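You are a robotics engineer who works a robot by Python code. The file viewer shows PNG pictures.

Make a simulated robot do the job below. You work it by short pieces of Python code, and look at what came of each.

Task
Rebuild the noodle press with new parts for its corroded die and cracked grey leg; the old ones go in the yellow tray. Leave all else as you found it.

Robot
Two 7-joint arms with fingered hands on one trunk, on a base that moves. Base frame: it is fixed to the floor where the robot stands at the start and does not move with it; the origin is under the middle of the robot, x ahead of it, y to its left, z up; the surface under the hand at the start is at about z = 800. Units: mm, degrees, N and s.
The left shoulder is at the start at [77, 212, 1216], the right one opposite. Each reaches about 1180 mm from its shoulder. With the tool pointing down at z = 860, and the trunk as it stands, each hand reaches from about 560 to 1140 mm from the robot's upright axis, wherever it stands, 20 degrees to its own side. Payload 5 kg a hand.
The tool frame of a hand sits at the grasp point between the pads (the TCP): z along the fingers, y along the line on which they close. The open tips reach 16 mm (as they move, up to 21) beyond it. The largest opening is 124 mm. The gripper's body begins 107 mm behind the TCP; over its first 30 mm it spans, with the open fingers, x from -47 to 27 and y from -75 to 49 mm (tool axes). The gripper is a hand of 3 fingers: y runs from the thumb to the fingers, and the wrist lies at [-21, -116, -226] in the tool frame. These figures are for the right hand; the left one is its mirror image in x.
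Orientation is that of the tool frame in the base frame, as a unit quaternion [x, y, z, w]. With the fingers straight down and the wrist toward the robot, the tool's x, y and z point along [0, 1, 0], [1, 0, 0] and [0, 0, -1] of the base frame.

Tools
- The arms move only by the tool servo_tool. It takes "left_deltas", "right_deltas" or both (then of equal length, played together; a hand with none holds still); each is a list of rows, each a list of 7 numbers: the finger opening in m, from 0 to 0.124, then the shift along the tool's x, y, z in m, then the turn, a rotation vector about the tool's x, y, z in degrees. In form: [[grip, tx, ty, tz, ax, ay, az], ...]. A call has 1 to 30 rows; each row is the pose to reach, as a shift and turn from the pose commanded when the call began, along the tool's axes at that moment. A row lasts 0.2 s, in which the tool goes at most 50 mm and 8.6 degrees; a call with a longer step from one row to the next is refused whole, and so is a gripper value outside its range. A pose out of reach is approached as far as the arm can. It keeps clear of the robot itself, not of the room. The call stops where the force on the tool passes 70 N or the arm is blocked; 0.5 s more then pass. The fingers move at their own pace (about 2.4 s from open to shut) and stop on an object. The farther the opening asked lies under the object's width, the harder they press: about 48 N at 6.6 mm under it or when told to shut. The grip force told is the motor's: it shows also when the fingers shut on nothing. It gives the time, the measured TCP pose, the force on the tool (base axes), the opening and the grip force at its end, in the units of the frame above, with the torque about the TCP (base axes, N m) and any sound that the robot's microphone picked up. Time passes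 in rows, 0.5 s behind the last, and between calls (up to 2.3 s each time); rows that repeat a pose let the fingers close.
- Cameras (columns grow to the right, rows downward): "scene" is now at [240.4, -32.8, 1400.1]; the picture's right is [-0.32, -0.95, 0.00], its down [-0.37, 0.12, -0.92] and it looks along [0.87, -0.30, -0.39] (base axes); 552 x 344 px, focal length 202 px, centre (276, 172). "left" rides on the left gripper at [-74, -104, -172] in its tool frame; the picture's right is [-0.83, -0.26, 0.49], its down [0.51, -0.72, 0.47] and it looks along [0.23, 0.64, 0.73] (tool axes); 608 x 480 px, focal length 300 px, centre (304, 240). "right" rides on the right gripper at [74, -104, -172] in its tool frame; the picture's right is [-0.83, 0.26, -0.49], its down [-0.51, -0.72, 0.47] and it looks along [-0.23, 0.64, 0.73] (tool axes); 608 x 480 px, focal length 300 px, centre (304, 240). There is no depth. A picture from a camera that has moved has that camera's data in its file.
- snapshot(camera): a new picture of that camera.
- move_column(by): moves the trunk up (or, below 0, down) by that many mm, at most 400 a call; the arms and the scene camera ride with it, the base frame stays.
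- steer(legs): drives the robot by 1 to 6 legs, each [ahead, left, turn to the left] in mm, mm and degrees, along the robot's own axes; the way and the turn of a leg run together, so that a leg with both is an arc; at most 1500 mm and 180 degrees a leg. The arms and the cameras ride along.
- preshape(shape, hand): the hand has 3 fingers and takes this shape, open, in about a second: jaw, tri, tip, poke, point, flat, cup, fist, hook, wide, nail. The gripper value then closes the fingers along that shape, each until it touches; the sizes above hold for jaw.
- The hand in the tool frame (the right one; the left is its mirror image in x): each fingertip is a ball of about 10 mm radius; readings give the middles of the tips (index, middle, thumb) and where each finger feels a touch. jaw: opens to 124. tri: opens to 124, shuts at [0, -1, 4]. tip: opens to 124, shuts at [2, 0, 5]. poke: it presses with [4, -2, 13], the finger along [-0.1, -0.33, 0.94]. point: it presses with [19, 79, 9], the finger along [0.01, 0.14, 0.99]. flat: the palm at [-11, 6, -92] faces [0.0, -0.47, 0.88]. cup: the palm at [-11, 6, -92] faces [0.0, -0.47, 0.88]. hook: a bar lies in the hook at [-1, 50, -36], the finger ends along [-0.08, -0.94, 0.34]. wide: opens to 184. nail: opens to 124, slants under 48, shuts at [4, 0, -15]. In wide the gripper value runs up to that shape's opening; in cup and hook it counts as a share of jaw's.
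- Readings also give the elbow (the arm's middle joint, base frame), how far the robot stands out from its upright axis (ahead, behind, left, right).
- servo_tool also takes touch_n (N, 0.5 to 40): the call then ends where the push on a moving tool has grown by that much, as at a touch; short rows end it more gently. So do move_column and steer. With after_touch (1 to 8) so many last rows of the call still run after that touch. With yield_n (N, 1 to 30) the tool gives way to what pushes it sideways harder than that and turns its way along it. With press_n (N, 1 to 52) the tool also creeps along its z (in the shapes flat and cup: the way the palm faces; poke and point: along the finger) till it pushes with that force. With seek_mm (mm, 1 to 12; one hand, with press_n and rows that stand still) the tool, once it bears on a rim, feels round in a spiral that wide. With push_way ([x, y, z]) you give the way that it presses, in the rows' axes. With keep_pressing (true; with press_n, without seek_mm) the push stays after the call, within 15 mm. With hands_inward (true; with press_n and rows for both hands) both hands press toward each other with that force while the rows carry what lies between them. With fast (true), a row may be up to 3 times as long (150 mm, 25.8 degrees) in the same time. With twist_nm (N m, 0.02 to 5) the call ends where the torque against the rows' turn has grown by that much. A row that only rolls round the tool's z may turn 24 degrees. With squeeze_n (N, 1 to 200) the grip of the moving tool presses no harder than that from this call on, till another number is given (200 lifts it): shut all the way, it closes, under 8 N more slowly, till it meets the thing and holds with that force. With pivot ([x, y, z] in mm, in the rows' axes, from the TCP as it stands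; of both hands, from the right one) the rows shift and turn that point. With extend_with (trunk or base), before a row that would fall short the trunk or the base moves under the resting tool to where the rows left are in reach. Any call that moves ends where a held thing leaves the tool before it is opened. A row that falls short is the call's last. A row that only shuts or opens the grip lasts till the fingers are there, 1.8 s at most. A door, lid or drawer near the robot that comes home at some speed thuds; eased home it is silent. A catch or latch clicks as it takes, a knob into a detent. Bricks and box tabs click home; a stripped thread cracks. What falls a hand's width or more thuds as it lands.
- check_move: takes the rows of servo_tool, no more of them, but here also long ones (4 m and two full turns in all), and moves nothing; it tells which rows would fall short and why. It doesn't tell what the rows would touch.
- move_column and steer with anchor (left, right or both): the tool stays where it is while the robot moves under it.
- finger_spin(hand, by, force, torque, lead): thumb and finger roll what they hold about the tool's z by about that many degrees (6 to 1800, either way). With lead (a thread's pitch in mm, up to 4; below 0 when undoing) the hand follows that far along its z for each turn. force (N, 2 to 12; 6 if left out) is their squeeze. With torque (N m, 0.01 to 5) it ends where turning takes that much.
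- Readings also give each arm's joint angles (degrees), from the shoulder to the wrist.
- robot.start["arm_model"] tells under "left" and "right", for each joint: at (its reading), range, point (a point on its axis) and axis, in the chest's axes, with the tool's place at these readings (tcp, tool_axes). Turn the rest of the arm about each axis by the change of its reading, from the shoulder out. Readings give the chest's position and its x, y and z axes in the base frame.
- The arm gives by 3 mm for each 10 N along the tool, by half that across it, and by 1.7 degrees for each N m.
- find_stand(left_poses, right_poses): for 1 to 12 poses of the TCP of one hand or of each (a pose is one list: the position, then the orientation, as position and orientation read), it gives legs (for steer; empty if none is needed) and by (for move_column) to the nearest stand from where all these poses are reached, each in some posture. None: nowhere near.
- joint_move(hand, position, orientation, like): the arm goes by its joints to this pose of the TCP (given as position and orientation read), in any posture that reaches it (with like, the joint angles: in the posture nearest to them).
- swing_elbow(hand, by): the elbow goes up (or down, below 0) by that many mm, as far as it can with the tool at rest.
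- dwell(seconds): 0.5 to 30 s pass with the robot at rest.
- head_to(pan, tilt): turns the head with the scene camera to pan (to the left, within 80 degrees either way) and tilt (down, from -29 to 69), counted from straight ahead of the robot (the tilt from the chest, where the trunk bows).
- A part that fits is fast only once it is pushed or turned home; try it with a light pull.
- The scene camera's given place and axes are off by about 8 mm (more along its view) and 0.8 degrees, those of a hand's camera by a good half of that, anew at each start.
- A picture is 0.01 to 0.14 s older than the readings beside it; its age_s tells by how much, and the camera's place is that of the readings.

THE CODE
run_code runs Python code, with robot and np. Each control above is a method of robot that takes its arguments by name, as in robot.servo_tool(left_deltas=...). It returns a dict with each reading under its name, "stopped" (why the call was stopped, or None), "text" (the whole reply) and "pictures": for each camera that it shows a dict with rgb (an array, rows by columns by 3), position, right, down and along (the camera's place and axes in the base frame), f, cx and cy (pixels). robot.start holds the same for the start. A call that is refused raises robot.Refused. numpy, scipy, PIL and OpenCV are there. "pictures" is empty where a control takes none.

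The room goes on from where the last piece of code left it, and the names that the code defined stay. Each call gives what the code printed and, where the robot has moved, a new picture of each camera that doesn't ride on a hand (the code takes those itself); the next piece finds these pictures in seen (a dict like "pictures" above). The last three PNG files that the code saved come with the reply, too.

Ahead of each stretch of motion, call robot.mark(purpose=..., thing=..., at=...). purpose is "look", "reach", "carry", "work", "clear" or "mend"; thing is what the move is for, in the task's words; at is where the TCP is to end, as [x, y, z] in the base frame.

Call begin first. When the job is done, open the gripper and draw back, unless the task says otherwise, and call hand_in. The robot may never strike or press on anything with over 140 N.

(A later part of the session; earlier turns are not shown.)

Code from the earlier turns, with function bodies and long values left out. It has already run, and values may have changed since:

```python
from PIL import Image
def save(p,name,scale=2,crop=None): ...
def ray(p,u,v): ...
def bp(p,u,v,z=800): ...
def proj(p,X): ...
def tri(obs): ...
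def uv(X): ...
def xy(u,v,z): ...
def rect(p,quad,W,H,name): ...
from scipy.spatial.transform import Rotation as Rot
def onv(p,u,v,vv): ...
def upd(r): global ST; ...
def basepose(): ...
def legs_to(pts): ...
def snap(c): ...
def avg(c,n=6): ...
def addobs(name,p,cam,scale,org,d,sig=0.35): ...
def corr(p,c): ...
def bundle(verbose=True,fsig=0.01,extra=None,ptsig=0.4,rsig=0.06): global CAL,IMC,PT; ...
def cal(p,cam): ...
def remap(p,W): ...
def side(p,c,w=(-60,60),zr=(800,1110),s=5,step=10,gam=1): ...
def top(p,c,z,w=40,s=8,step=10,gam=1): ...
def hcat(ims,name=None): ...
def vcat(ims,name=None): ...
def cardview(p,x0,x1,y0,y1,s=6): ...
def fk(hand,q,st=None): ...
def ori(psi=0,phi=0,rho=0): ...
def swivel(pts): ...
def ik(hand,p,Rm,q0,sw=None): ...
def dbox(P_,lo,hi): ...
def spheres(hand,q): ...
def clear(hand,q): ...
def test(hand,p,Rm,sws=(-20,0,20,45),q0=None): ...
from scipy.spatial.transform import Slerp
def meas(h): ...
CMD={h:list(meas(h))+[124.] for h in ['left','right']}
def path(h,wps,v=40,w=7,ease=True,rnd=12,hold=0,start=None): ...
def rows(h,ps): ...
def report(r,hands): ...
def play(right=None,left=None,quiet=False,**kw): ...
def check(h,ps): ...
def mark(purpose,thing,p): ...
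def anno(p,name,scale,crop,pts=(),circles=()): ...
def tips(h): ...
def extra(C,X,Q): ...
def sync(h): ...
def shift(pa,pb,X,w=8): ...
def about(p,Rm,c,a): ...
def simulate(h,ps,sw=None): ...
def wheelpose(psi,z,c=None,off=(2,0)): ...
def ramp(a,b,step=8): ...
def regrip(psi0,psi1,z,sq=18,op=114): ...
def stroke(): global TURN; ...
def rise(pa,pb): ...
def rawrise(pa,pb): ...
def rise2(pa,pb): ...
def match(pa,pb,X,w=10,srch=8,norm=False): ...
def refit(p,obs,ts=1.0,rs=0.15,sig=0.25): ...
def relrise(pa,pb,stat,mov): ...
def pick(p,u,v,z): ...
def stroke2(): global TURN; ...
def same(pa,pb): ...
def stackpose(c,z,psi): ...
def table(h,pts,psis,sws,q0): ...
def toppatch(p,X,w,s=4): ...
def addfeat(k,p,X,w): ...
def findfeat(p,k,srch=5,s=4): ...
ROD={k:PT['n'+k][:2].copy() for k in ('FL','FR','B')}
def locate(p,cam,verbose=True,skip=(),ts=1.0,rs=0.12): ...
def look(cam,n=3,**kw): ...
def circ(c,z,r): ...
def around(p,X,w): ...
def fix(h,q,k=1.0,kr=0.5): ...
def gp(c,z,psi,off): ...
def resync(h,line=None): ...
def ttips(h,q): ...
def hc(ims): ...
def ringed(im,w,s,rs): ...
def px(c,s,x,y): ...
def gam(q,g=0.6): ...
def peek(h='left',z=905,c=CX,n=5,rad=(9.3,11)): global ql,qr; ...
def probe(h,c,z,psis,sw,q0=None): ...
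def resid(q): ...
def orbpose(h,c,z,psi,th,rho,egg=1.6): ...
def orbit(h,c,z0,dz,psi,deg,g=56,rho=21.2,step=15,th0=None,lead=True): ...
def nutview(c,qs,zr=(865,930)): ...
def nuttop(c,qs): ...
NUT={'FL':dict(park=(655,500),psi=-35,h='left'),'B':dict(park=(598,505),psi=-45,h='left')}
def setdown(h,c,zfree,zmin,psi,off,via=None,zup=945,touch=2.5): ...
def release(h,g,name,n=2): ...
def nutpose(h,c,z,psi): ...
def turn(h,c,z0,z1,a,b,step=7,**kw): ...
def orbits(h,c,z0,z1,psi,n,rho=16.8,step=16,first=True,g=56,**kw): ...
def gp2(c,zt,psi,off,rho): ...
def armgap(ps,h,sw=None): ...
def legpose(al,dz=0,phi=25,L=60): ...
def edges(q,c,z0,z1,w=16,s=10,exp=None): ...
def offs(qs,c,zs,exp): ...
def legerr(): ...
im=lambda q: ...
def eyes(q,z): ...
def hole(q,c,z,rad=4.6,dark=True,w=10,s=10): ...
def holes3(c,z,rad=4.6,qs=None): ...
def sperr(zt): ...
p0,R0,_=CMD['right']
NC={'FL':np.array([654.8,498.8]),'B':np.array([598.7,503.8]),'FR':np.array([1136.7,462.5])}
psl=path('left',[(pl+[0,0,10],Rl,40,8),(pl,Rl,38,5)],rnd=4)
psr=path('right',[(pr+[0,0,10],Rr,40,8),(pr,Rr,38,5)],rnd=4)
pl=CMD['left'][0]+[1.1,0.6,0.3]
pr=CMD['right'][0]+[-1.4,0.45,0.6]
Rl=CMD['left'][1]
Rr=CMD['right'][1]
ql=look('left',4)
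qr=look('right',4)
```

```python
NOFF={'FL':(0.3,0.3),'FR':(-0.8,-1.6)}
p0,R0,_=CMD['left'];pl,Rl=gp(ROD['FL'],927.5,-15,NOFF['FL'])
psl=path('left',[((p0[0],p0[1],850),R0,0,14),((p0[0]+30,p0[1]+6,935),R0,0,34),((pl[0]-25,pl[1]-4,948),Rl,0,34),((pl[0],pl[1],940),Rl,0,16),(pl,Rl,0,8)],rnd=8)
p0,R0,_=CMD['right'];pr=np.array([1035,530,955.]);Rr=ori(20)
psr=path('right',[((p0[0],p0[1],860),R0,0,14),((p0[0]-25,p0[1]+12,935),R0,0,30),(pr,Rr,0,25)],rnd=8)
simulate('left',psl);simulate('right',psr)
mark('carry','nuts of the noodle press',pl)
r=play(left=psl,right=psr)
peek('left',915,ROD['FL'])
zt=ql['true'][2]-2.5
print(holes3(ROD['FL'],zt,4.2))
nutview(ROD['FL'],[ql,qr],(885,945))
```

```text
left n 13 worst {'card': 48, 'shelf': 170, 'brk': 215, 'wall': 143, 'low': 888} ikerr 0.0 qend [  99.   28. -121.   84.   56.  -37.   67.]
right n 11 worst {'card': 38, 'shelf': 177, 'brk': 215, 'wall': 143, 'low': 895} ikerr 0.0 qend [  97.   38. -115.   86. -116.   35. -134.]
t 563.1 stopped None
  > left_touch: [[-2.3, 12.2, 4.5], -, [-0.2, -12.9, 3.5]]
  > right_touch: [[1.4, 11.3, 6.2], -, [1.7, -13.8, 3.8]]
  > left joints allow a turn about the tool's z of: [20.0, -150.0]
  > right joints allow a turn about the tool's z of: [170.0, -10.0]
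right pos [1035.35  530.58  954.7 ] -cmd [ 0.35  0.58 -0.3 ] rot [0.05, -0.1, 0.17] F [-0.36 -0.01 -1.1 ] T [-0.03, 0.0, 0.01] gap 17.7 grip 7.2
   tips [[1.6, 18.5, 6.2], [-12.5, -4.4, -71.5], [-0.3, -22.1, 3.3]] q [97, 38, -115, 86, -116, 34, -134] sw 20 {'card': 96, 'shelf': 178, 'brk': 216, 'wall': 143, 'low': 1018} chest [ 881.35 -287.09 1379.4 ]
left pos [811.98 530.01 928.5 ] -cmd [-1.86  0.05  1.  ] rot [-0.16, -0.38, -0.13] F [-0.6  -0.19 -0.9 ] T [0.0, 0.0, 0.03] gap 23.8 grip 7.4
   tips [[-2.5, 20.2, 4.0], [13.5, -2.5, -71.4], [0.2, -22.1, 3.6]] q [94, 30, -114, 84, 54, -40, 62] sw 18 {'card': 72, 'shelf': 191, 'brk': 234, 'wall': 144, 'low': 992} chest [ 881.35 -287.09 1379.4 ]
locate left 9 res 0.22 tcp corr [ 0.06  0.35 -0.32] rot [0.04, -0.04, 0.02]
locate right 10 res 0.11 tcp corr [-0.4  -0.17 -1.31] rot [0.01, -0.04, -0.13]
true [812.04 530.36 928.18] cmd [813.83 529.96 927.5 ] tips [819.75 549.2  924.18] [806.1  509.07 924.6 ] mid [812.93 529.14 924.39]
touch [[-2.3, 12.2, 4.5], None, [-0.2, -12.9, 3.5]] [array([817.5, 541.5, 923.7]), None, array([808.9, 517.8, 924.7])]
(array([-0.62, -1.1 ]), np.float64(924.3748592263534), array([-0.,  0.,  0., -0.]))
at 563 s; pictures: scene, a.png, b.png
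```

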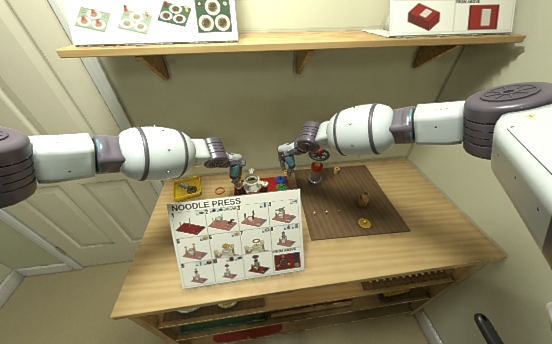

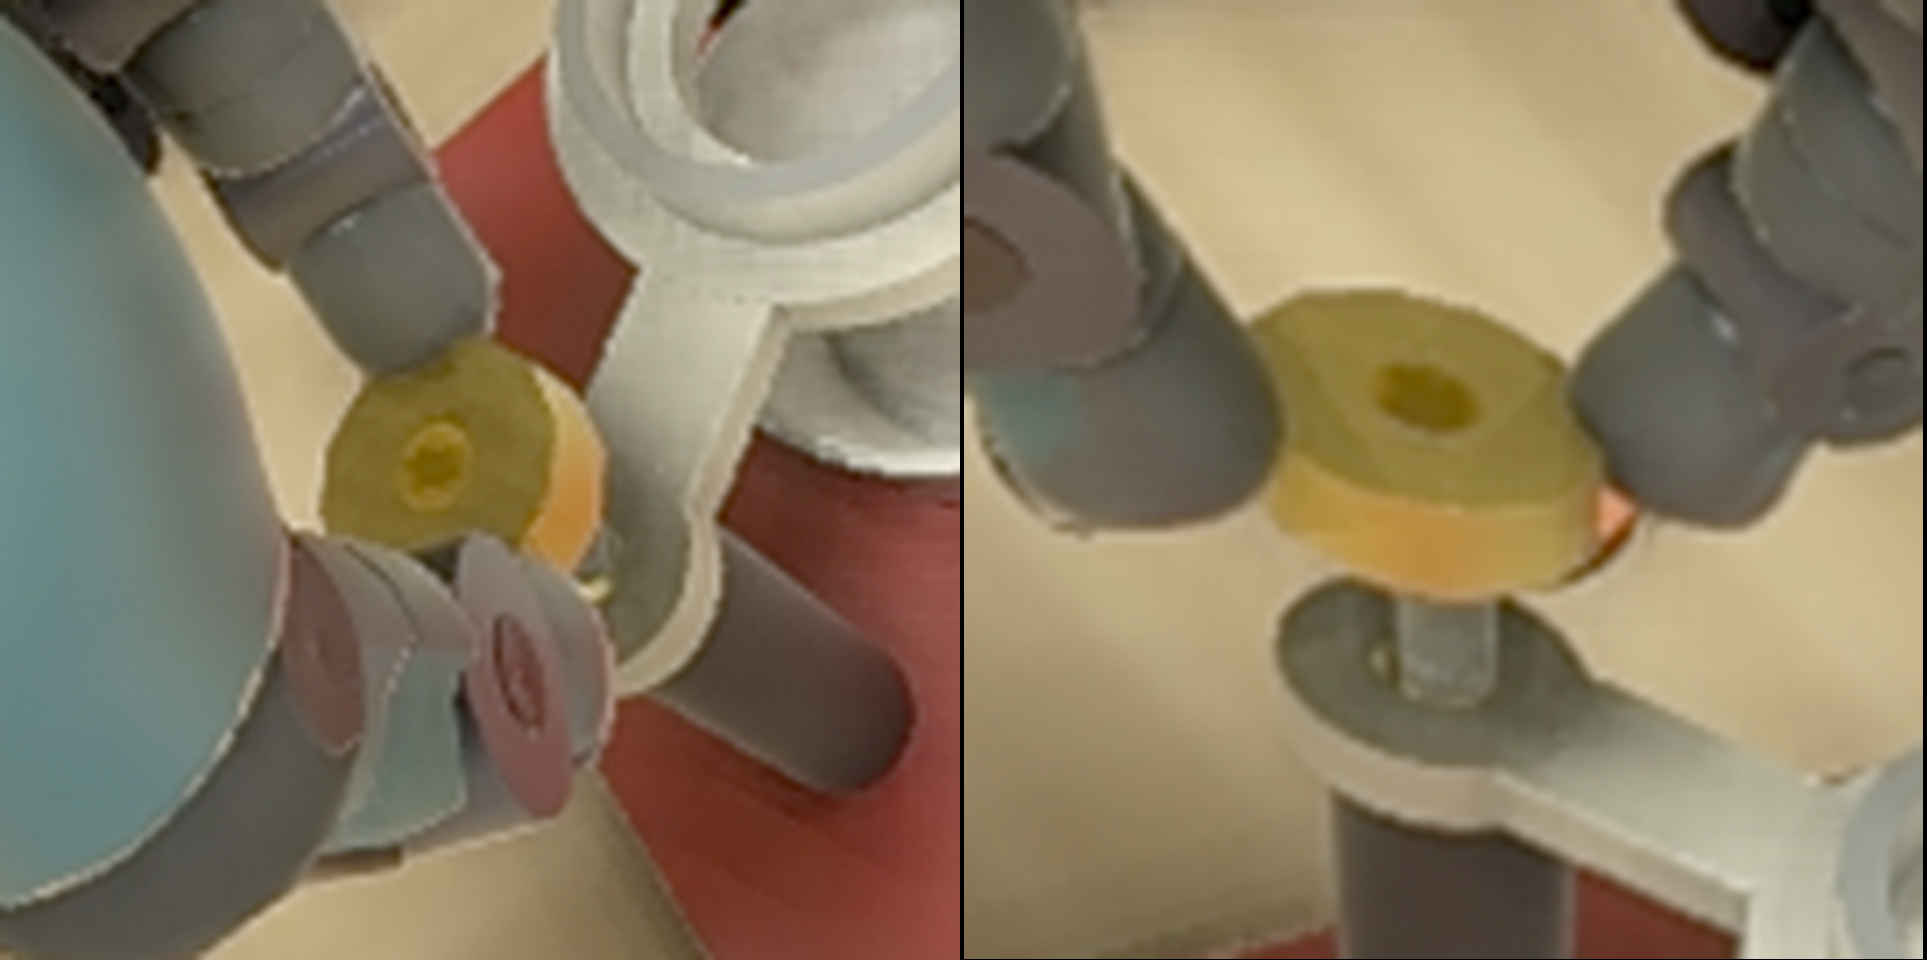

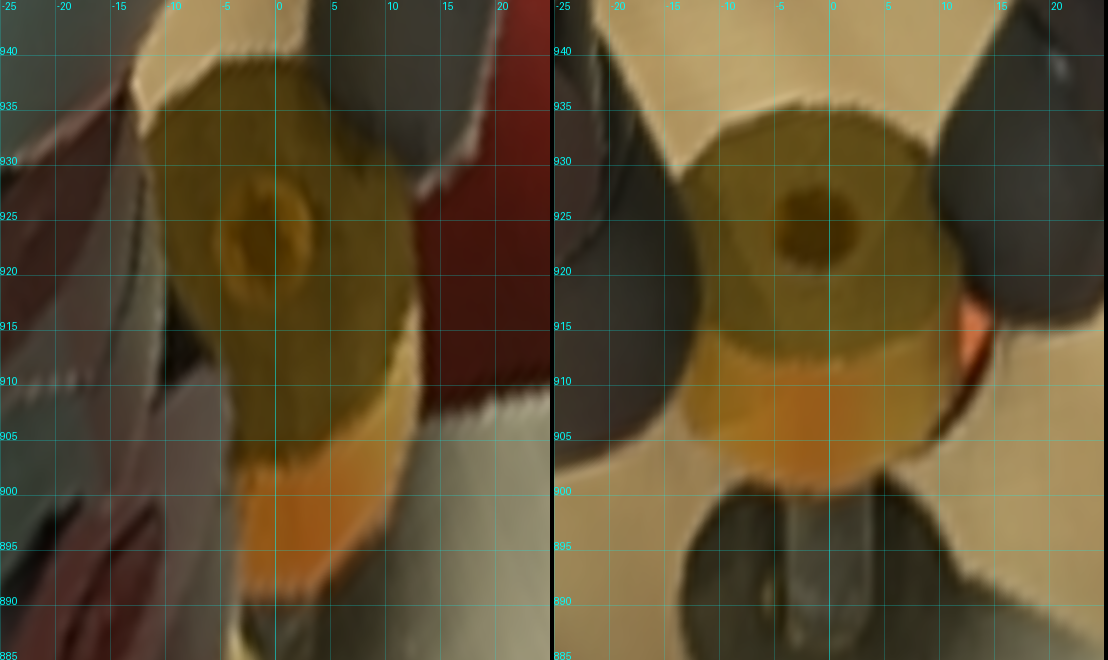

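```python
def nutdown(h,e,ztop,touch=2.5):
    p0,R0,_=CMD[h];p=p0-np.r_[e,0];dz=ztop-910.1
    mark('carry','nut of the noodle press',p-[0,0,dz])
    wps=[(p-[0,0,max(0.5,ztop-923)],R0,0,1.2),(p-[0,0,ztop-917],R0,0,1.5),(p-[0,0,dz-2],R0,0,2.2),(p-[0,0,dz+2],R0,0,1.2)]
    r=play(**{h:path(h,wps,ease=False,rnd=0)},touch_n=touch)
    if r['stopped']: resync(h)
    return r
r=nutdown('left',np.array([-0.62,-1.1]),924.4)
peek('left',905,ROD['FL'])
print(holes3(ROD['FL'],ql['true'][2]-3.5,4.2))
nutview(ROD['FL'],[ql,qr],(875,930))
```

```text
t 566.1 stopped stopped in row 12 (left hand): the force on the tool changed by as much as was asked; the commanded pose now lies on the row's line, as far along as the tool got
  > left_touch: [[-2.4, 13.6, 4.4], -, [0.1, -13.0, 3.0]]
  > right_touch: [[0.6, 11.0, 6.1], -, [0.3, -14.5, 4.4]]
  > left joints allow a turn about the tool's z of: [20.0, -140.0]
  > stopped in row 12 (left hand): the force on the tool changed by as much as was asked; the commanded pose now lies on the row's line, as far along as the tool got
left pos [813.28 530.95 913.6 ] -cmd [-1.18 -0.12  2.4 ] rot [-0.16, -0.38, -0.13] F [-0.23  0.32  0.6 ] T [0.04, -0.02, 0.0] gap 24.2 grip 6.4
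   tips [[-2.8, 20.3, 4.5], [13.5, -2.5, -71.4], [0.2, -22.1, 3.6]] q [93, 30, -113, 83, 53, -40, 62] sw 18 {'card': 64, 'shelf': 200, 'brk': 242, 'wall': 143, 'low': 977} chest [ 881.45 -287.39 1379.4 ]
locate left 9 res 0.20 tcp corr [-0.68 -0.45 -0.15] rot [-0.02, -0.06, -0.03]
locate right 10 res 0.11 tcp corr [-0.46 -0.07 -1.37] rot [0.01, -0.05, -0.13]
true [812.6  530.49 913.45] cmd [814.45 531.06 913.6 ] tips [820.63 549.35 908.95] [806.66 509.2  909.88] mid [813.64 529.27 909.41]
touch [[-2.4, 13.6, 4.4], None, [0.1, -13.0, 3.0]] [array([818.5, 543. , 909.1]), None, array([809.1, 518. , 910.5])]
(array([ 0.53, -0.32]), np.float64(911.2562921444427), array([ 0.01, -0.03, -0.01,  0.03]))
at 566 s; pictures: scene, a.png, b.png
```

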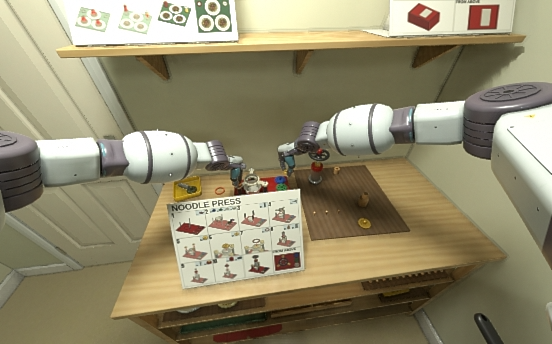

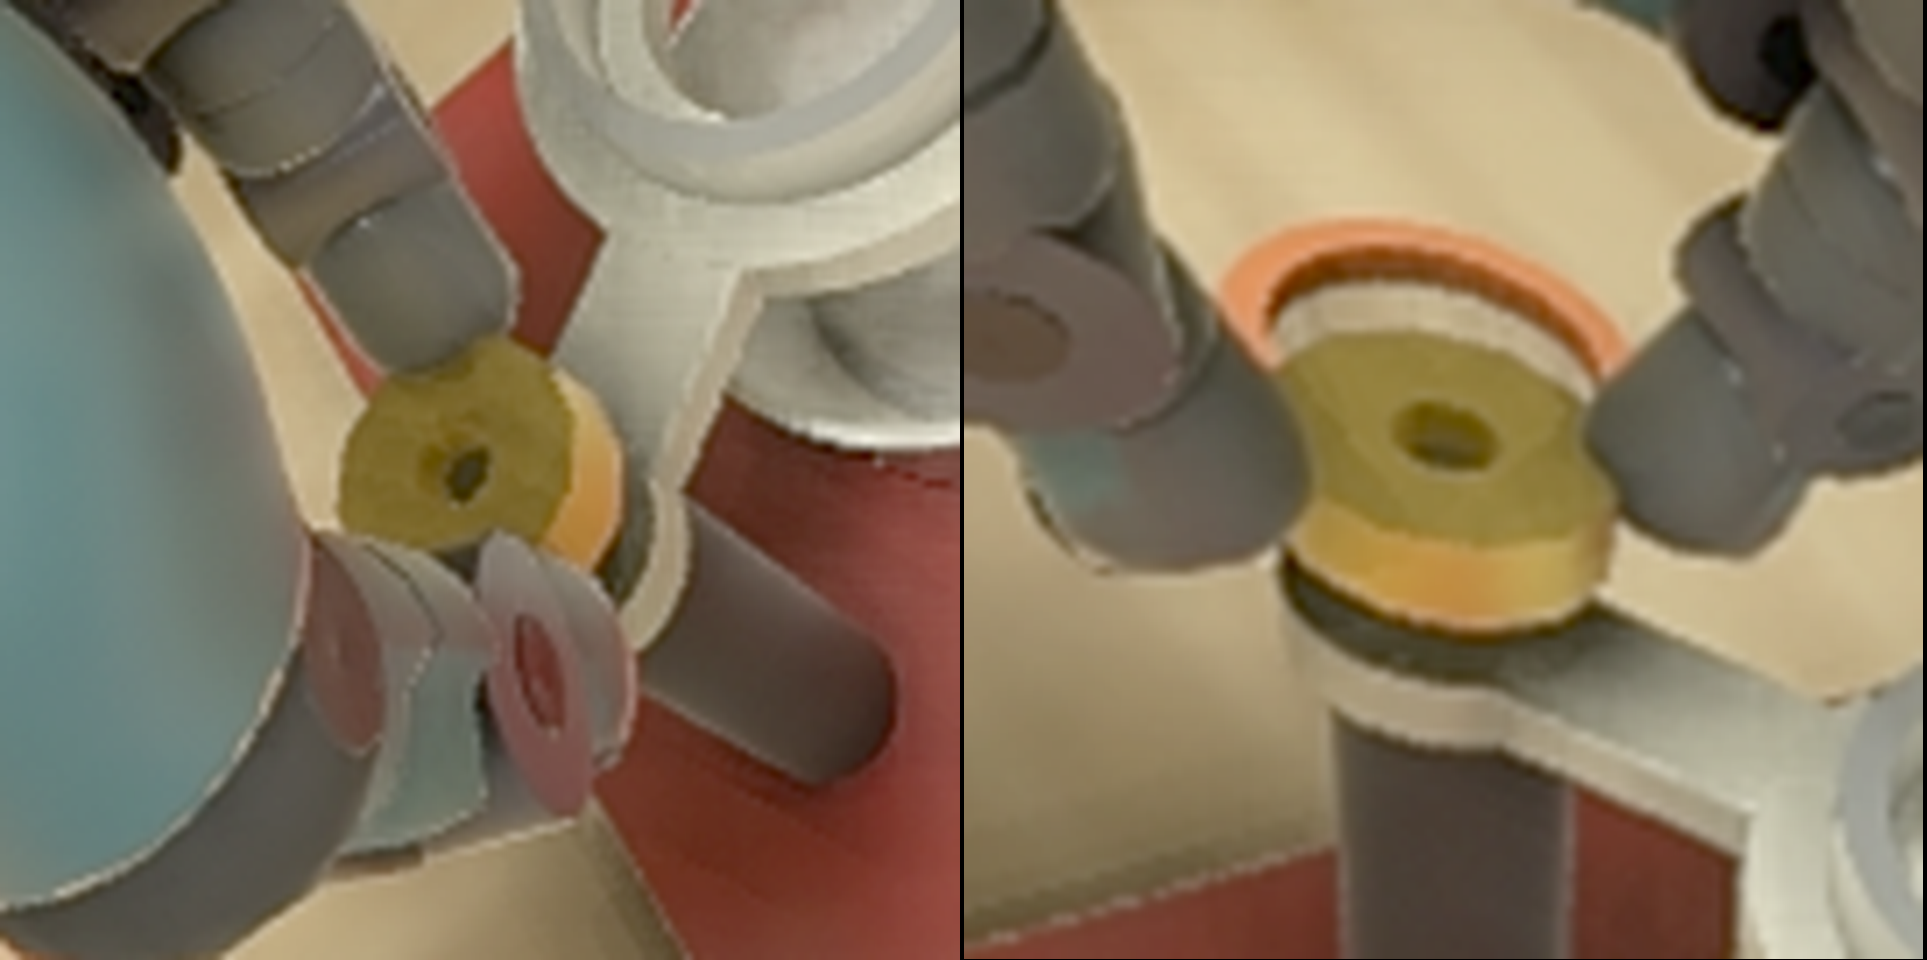

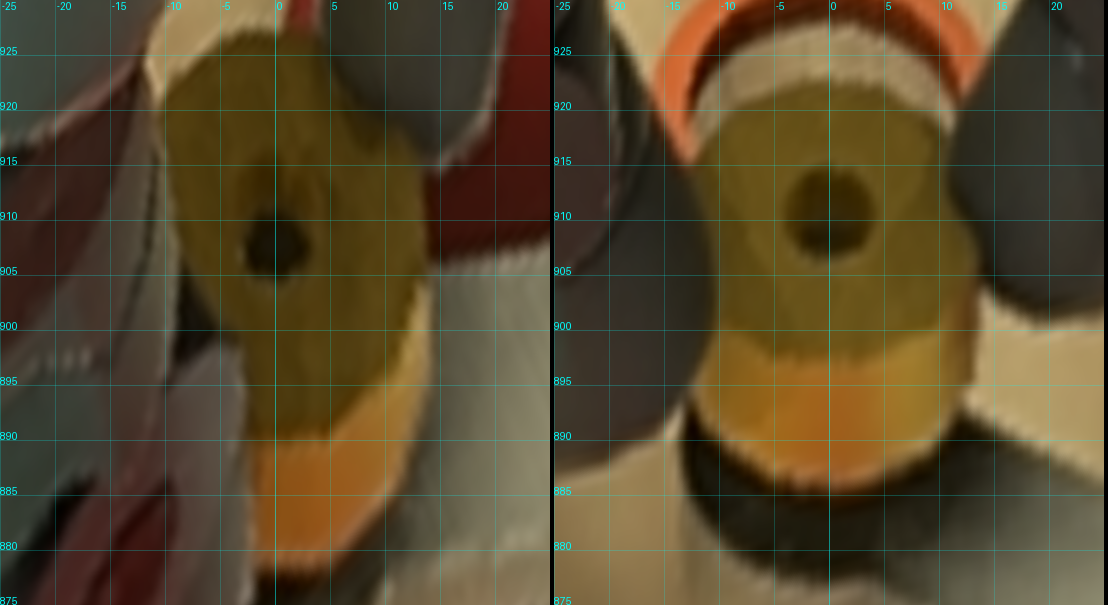

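```python
def pinchturn(h,c,deg,dz,step=7,**kw):
    p0,R0,_=CMD[h];ps=[]
    for a in ramp(0,deg,step):
        p,Rm=about(p0,R0,c,a);ps.append((p+[0,0,dz*a/deg],Rm,0))
    return ps
fix('left',ql,0.8)
ps=pinchturn('left',ROD['FL'],-35,-0.8);simulate('left',ps)
mark('work','nut of the noodle press',ps[-1][0])
r=play(left=ps,twist_nm=0.15)
peek('left',905,ROD['FL'])
print(holes3(ROD['FL'],910,4.2))
```

```text
left n 6 worst {'card': 68, 'shelf': 187, 'brk': 223, 'wall': 142, 'low': 977} ikerr 0.0 qend [  92.   30. -112.   74.  101.  -29.  -12.]
t 567.9 stopped None
  > left_touch: [[-2.3, 12.9, 4.1], -, [-0.2, -12.9, 4.3]]
  > right_touch: [[0.6, 10.6, 5.3], -, [0.2, -15.1, 3.4]]
  > left joints allow a turn about the tool's z of: [80.0, 0.0]
left pos [813.49 530.48 913.3 ] -cmd [ 0.24 -0.45  0.62] rot [0.29, 0.09, -0.09] F [0.19 2.48 1.5 ] T [0.04, -0.05, 0.02] gap 24.3 grip 7.0
   tips [[-2.8, 20.3, 4.5], [13.5, -2.5, -71.4], [-1.4, -21.8, 3.6]] q [91, 30, -111, 74, 99, -29, -11] sw 17 {'card': 75, 'shelf': 190, 'brk': 226, 'wall': 147, 'low': 976} chest [ 881.73 -287.43 1379.5 ]
locate left 8 res 0.43 tcp corr [-0.26 -0.54  0.37] rot [-0.01, -0.04, -0.06]
locate right 10 res 0.10 tcp corr [-0.48 -0.21 -1.39] rot [0.0, -0.04, -0.12]
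true [813.23 529.95 913.67] cmd [813.25 530.93 912.68] tips [830.61 540.81 909.2 ] [797.39 514.91 910.04] mid [814.   527.86 909.62]
touch [[-2.3, 12.9, 4.1], None, [-0.2, -12.9, 4.3]] [array([824.6, 536.5, 909.6]), None, array([803.5, 521.5, 909.4])]
(array([ 0.18, -0.28]), np.float64(910.662383820492), array([ 0., -0., -0.,  0.]))
at 568 s; pictures: scene, a.png
```

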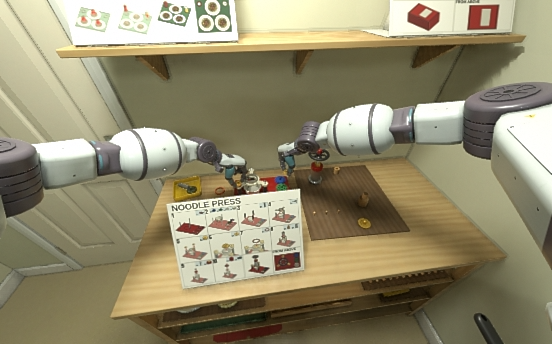

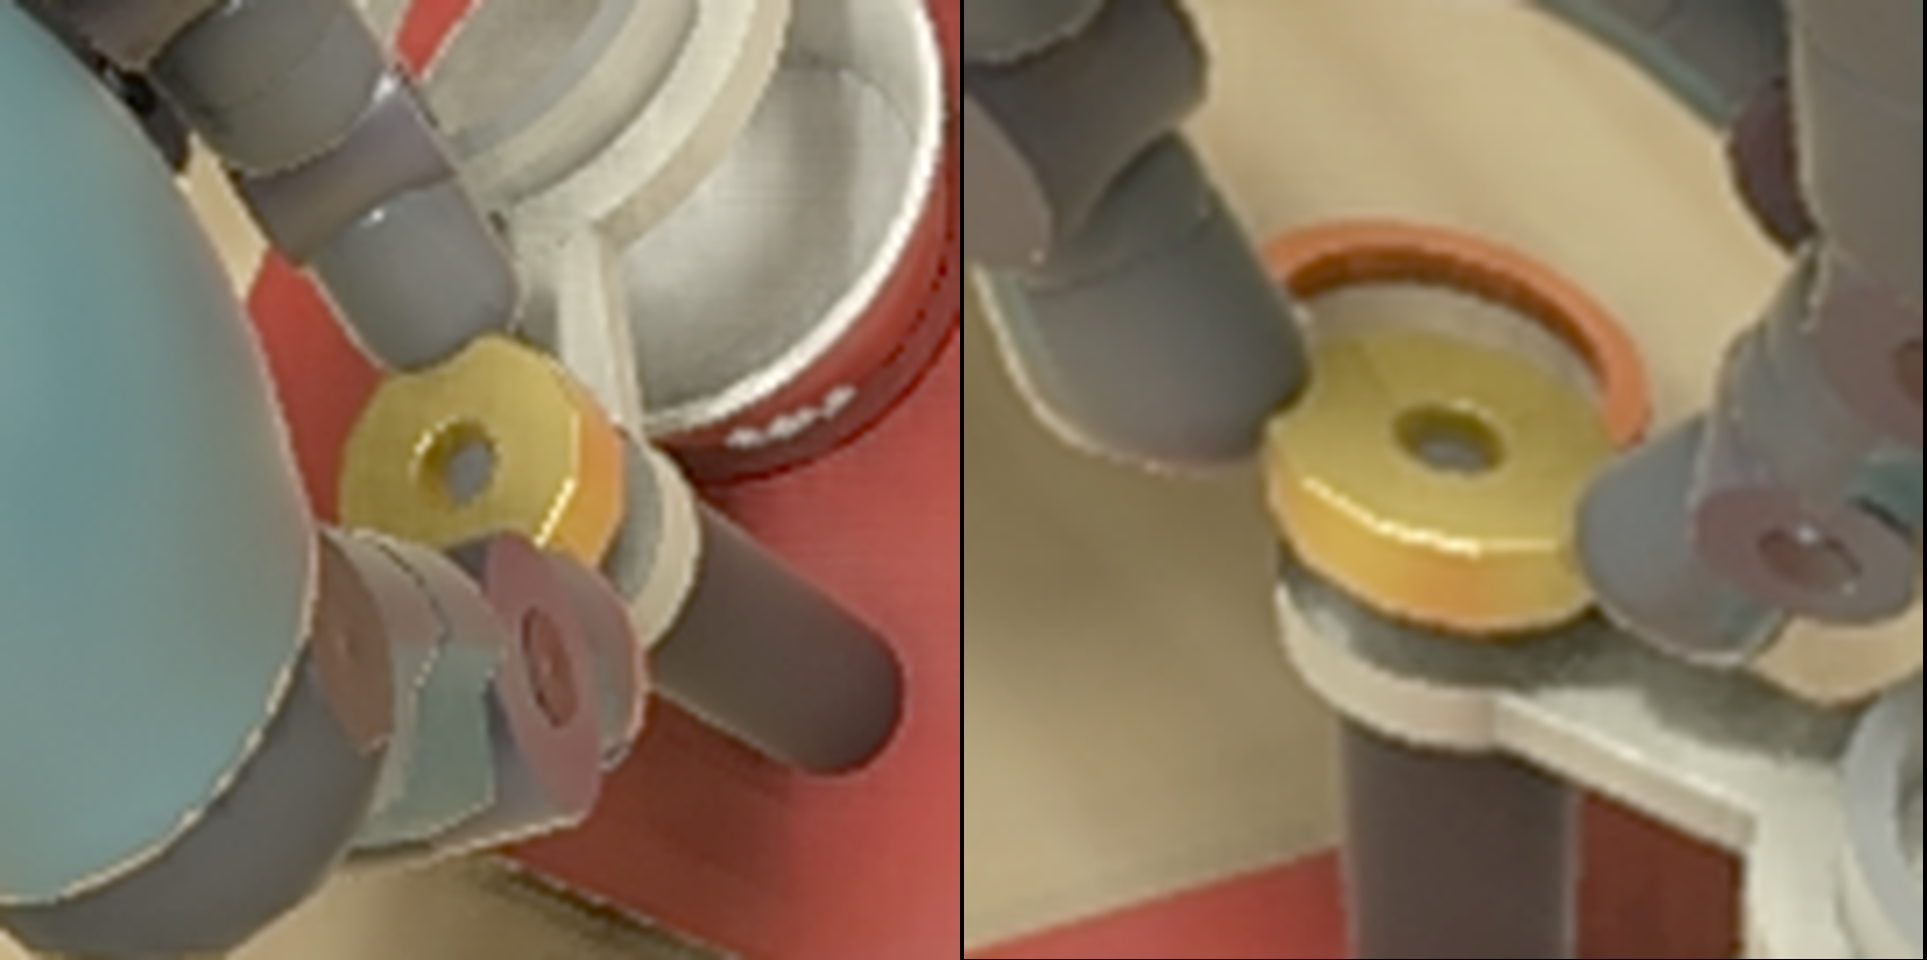

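```python
def toorbit(h,c,psi,z,rho=16.8):
    p0,R0,_=CMD[h];p1,R1=orbpose(h,c,z,psi,90+psi,rho+3)
    pm=(p0+p1)/2;pm[:2]=p0[:2]*0.8+p1[:2]*0.2
    return [(p0,R0,36)]+path(h,[(pm,Slerp([0,1],Rot.from_matrix([R0,R1]))(0.7).as_matrix(),56),(p1,R1,56,6)],w=8.4,rnd=4,start=(p0,R0,36),ease=False)
def orbrows(h,c,z0,z1,psi,n,rho=16.8,step=16,g=56):
    th0=90+psi;deg=360*n
    return [orbpose(h,c,z0+(z1-z0)*a/deg,psi,th0+a,rho)+(g,) for a in ramp(0,deg,step)]
def nuth(k):
    global ql,qr
    ql=look('left',4);qr=look('right',4);nutview(ROD[k],[ql,qr],(875,930))
ps=toorbit('left',ROD['FL'],-15,905.6)+orbrows('left',ROD['FL'],905.6,904.2,-15,-2)
simulate('left',ps);print(np.array([p[0] for p in ps[:9]]),[p[2] for p in ps[:9]])
mark('work','nut of the noodle press',ps[-1][0])
r=play(left=ps,squeeze_n=15)
peek('left',905,ROD['FL']);nutview(ROD['FL'],[ql,qr],(875,930))
print(holes3(ROD['FL'],908,4.2))
```

```text
left n 53 worst {'card': 19, 'shelf': 189, 'brk': 224, 'wall': 144, 'low': 973} ikerr 0.0 qend [  92.   31. -113.   86.   50.  -41.   65.]
[[813.25 530.93 912.68]
 [812.99 529.86 912.32]
 [812.74 528.79 911.96]
 [812.47 527.68 911.59]
 [811.53 523.69 911.18]
 [810.3  518.51 910.74]
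 [809.07 513.33 910.3 ]
 [810.51 509.67 910.28]
 [814.51 507.26 910.25]] [36, 42.09434226021782, 48.188684520435636, 54.28302678065346, 56.0, 56.0, 56.0, 56, 56]
t 580.2 stopped None
  > left_touch: [[-0.4, 31.4, 4.7], -, -]
  > right_touch: [[2.7, 11.4, 6.2], -, [0.9, -14.8, 4.3]]
  > left joints allow a turn about the tool's z of: [20.0, -160.0]
left pos [809.63 513.27 909.5 ] -cmd [1.34 2.84 0.6 ] rot [0.23, 0.04, 0.13] F [-0.05  5.02 -0.3 ] T [-0.01, 0.03, 0.03] gap 57.2 grip 0.1
   tips [[-0.1, 37.5, 5.2], [11.5, -4.5, -56.8], [-0.2, -38.9, 3.7]] q [95, 30, -117, 86, 50, -39, 68] sw 21 {'card': 48, 'shelf': 202, 'brk': 245, 'wall': 159, 'low': 974} chest [ 882.44 -284.33 1380.8 ]
locate left 9 res 0.24 tcp corr [ 1.21  0.2  -0.93] rot [0.04, -0.01, -0.0]
locate right 10 res 0.12 tcp corr [-0.05 -0.41 -0.42] rot [-0.01, -0.04, -0.05]
true [810.84 513.47 908.57] cmd [808.29 510.43 908.9 ] tips [820.56 549.71 903.5 ] [801.05 475.84 904.73] mid [810.8  512.77 904.11]
touch [[-0.4, 31.4, 4.7], None, None] [array([819.3, 543.7, 904. ]), None, None]
(array([ 0.04, -0.26]), np.float64(908.5259203136256), array([ 0.01, -0.04, -0.01,  0.04]))
at 580 s; pictures: scene, a.png, b.png
```

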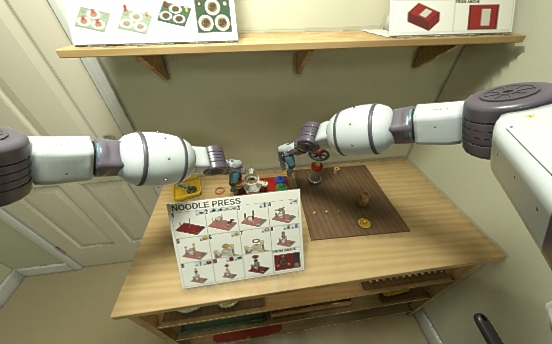

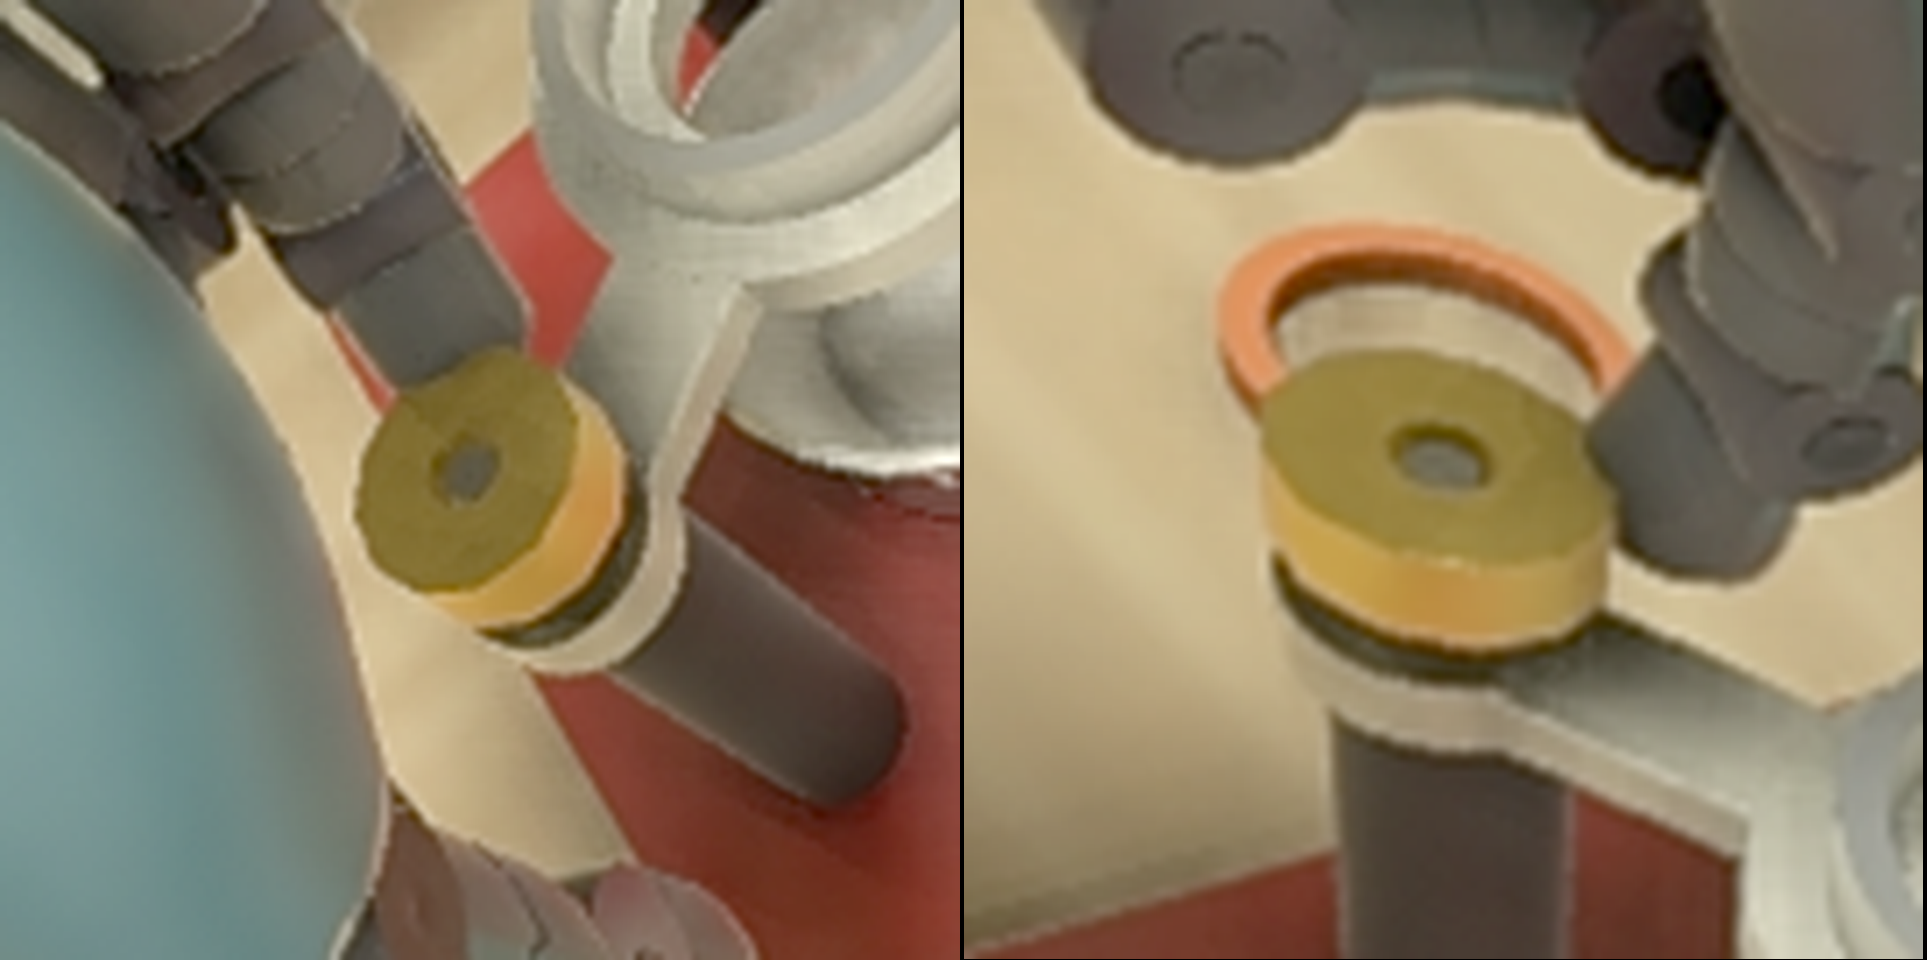

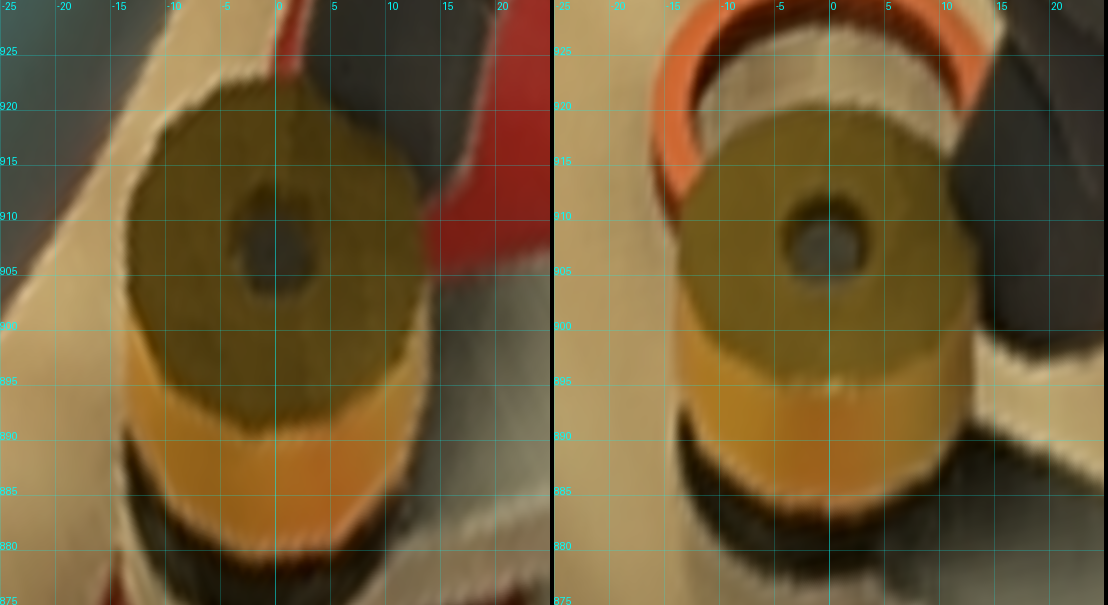

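```python
ps=orbrows('left',ROD['FL'],904.2,903.3,-15,-3)
simulate('left',ps)
mark('work','nut of the noodle press',ps[-1][0])
r=play(left=ps,squeeze_n=15)
peek('left',905,ROD['FL']);nutview(ROD['FL'],[ql,qr],(875,930))
print(holes3(ROD['FL'],905.5,4.2), hole(qr,ROD['FL'],905.3,13.2,w=19))
print([k for k in IMC if 'nut' in k.lower() or 'FL' in k])
```

```text
left n 69 worst {'card': 18, 'shelf': 204, 'brk': 247, 'wall': 162, 'low': 972} ikerr 0.0 qend [  95.   31. -117.   87.   50.  -39.   68.]
t 595.6 stopped None
  > left_touch: [[1.6, 32.3, 5.1], -, -]
  > right_touch: [[1.9, 10.8, 6.3], -, [1.1, -14.1, 3.6]]
  > left joints allow a turn about the tool's z of: [20.0, -160.0]
left pos [810.41 512.36 908.1 ] -cmd [2.12 1.92 0.1 ] rot [0.25, -0.07, 0.13] F [ 0.59  3.63 -1.2 ] T [0.0, 0.0, 0.0] gap 58.6 grip 0.0
   tips [[-0.2, 39.3, 5.4], [11.5, -4.5, -56.8], [-0.2, -38.9, 3.7]] q [95, 30, -118, 86, 50, -38, 69] sw 22 {'card': 45, 'shelf': 203, 'brk': 246, 'wall': 161, 'low': 971} chest [ 881.52 -285.61 1379.7 ]
locate left 9 res 0.23 tcp corr [-0.27 -0.08  0.08] rot [0.03, -0.04, 0.03]
locate right 10 res 0.10 tcp corr [-0.04 -0.53 -0.1 ] rot [-0.01, -0.04, -0.04]
true [810.14 512.27 908.18] cmd [808.29 510.43 908.  ] tips [820.43 550.23 902.96] [800.36 474.64 904.31] mid [810.39 512.44 903.64]
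touch [[1.6, 32.3, 5.1], None, None] [array([816.9, 543.9, 903.2]), None, None]
(array([ 0.19, -0.16]), np.float64(905.5815357253467), array([ 0.08, -0.19, -0.08,  0.19])) [-0.5 -0.3]
['LnutFL', 'RnutFL', 'LnutFL0', 'RnutFL0', 'RnutFLup', 'LnutFLheld', 'LnutFLlift', 'RnutB', 'LnutB', 'LnutBheld', 'LnutBlift', 'RnutFR', 'RnutFRh', 'LnutFR0', 'RnutFR0', 'RnutFRheld', 'RnutFRlift', 'Rnutpark', 'LrodFL', 'RrodFL']
at 596 s; pictures: scene, a.png, b.png
```

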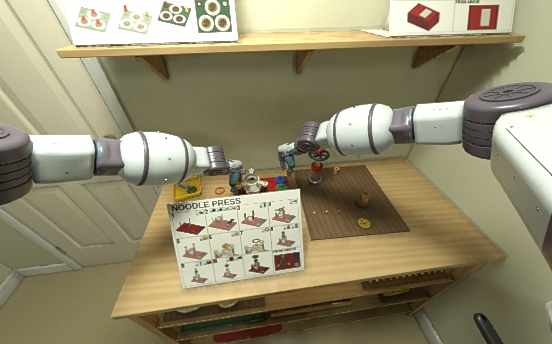

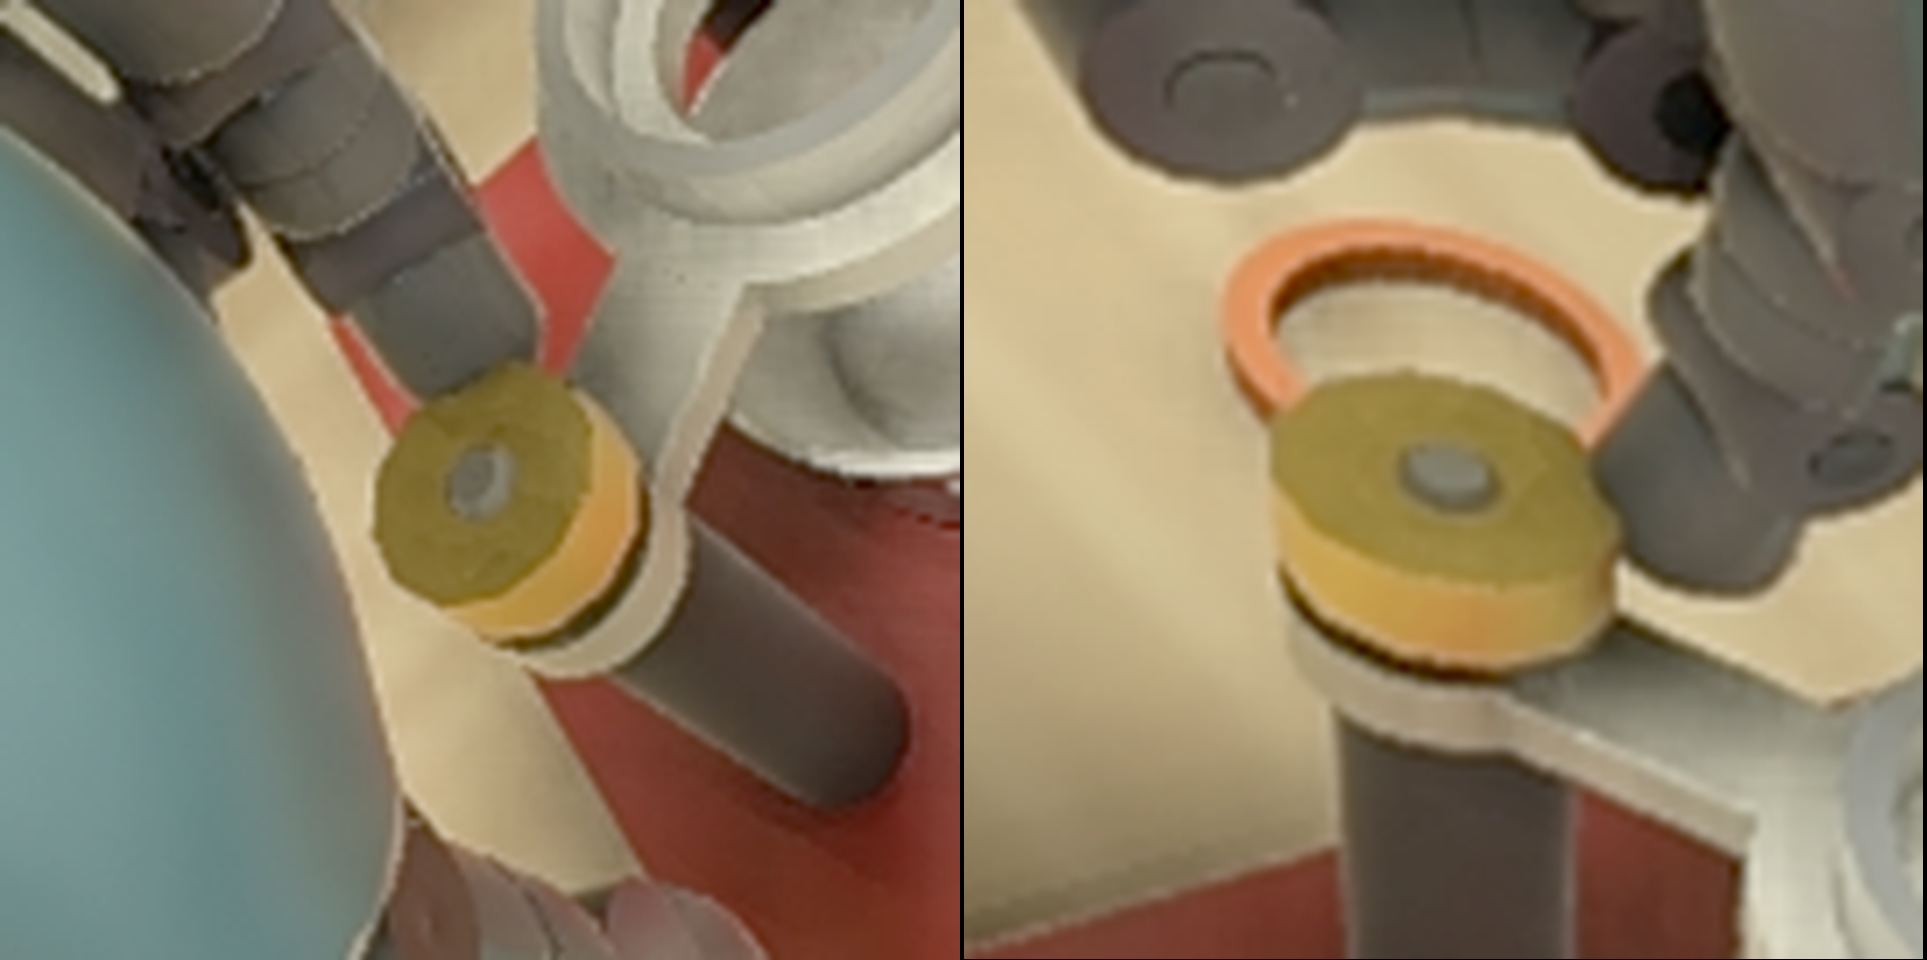

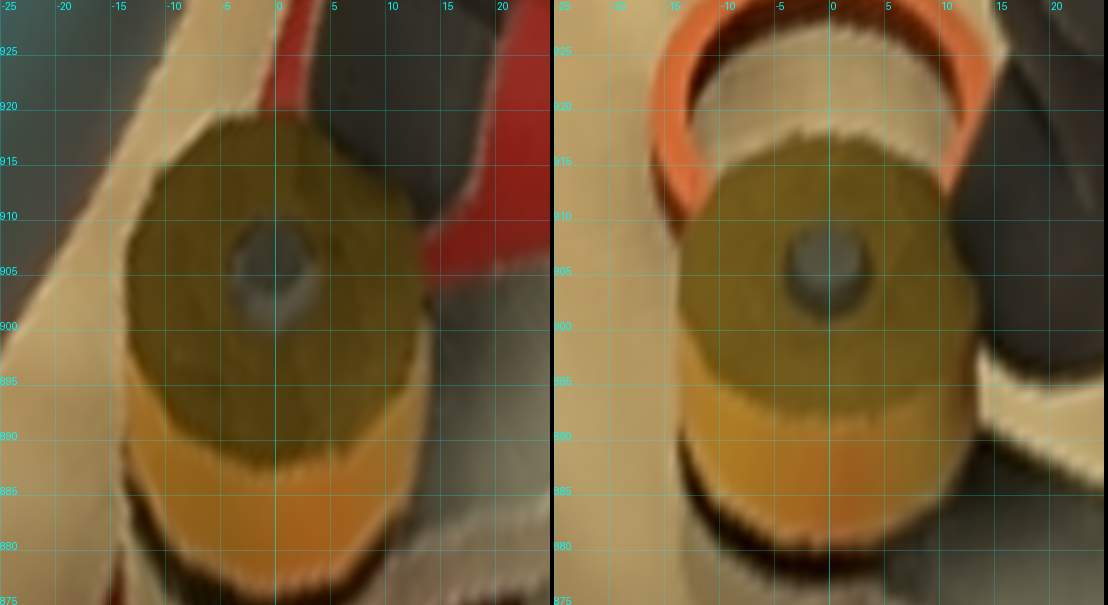

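```python
for k in ('LnutFL','RnutFL','LnutFL0','RnutFL0'):
    print(k,hole(IMC[k],ROD['FL'],905.3,13.2,w=19),hole(IMC[k],ROD['FL'],905.3,4.2),uv(IMC[k]['position']))
print(holes3(ROD['FL'],905.5,4.2,qs=(IMC['LnutFL0'],IMC['RnutFL0'])),holes3(ROD['FL'],905.5,4.2,qs=(IMC['LnutFL'],IMC['RnutFL'])))
hcat([side(q,ROD['FL'],w=(-20,20),zr=(870,925),s=11,step=5) for q in (IMC['RnutFL'],IMC['RnutFL0'],qr,IMC['LnutFL'])],'a.png')
```

```text
LnutFL [-0.2  0.2] [-0.1  0. ] [ 908.31  446.86 1077.65]
RnutFL [-0.4  0.2] [0.  0.3] [ 998.02  391.68 1175.95]
LnutFL0 [0.2 0.3] [-0.1 -0.1] [ 908.4   447.57 1052.61]
RnutFL0 [0.3 1.2] [-0.3  0.2] [ 997.64  392.03 1175.94]
(array([-1.47,  1.06]), np.float64(903.4332747207329), array([-0.14,  0.1 ,  0.14, -0.1 ])) (array([-0.11,  0.18]), np.float64(905.2326838313696), array([ 0.03,  0.15, -0.03, -0.15]))
at 596 s; pictures: a.png
```

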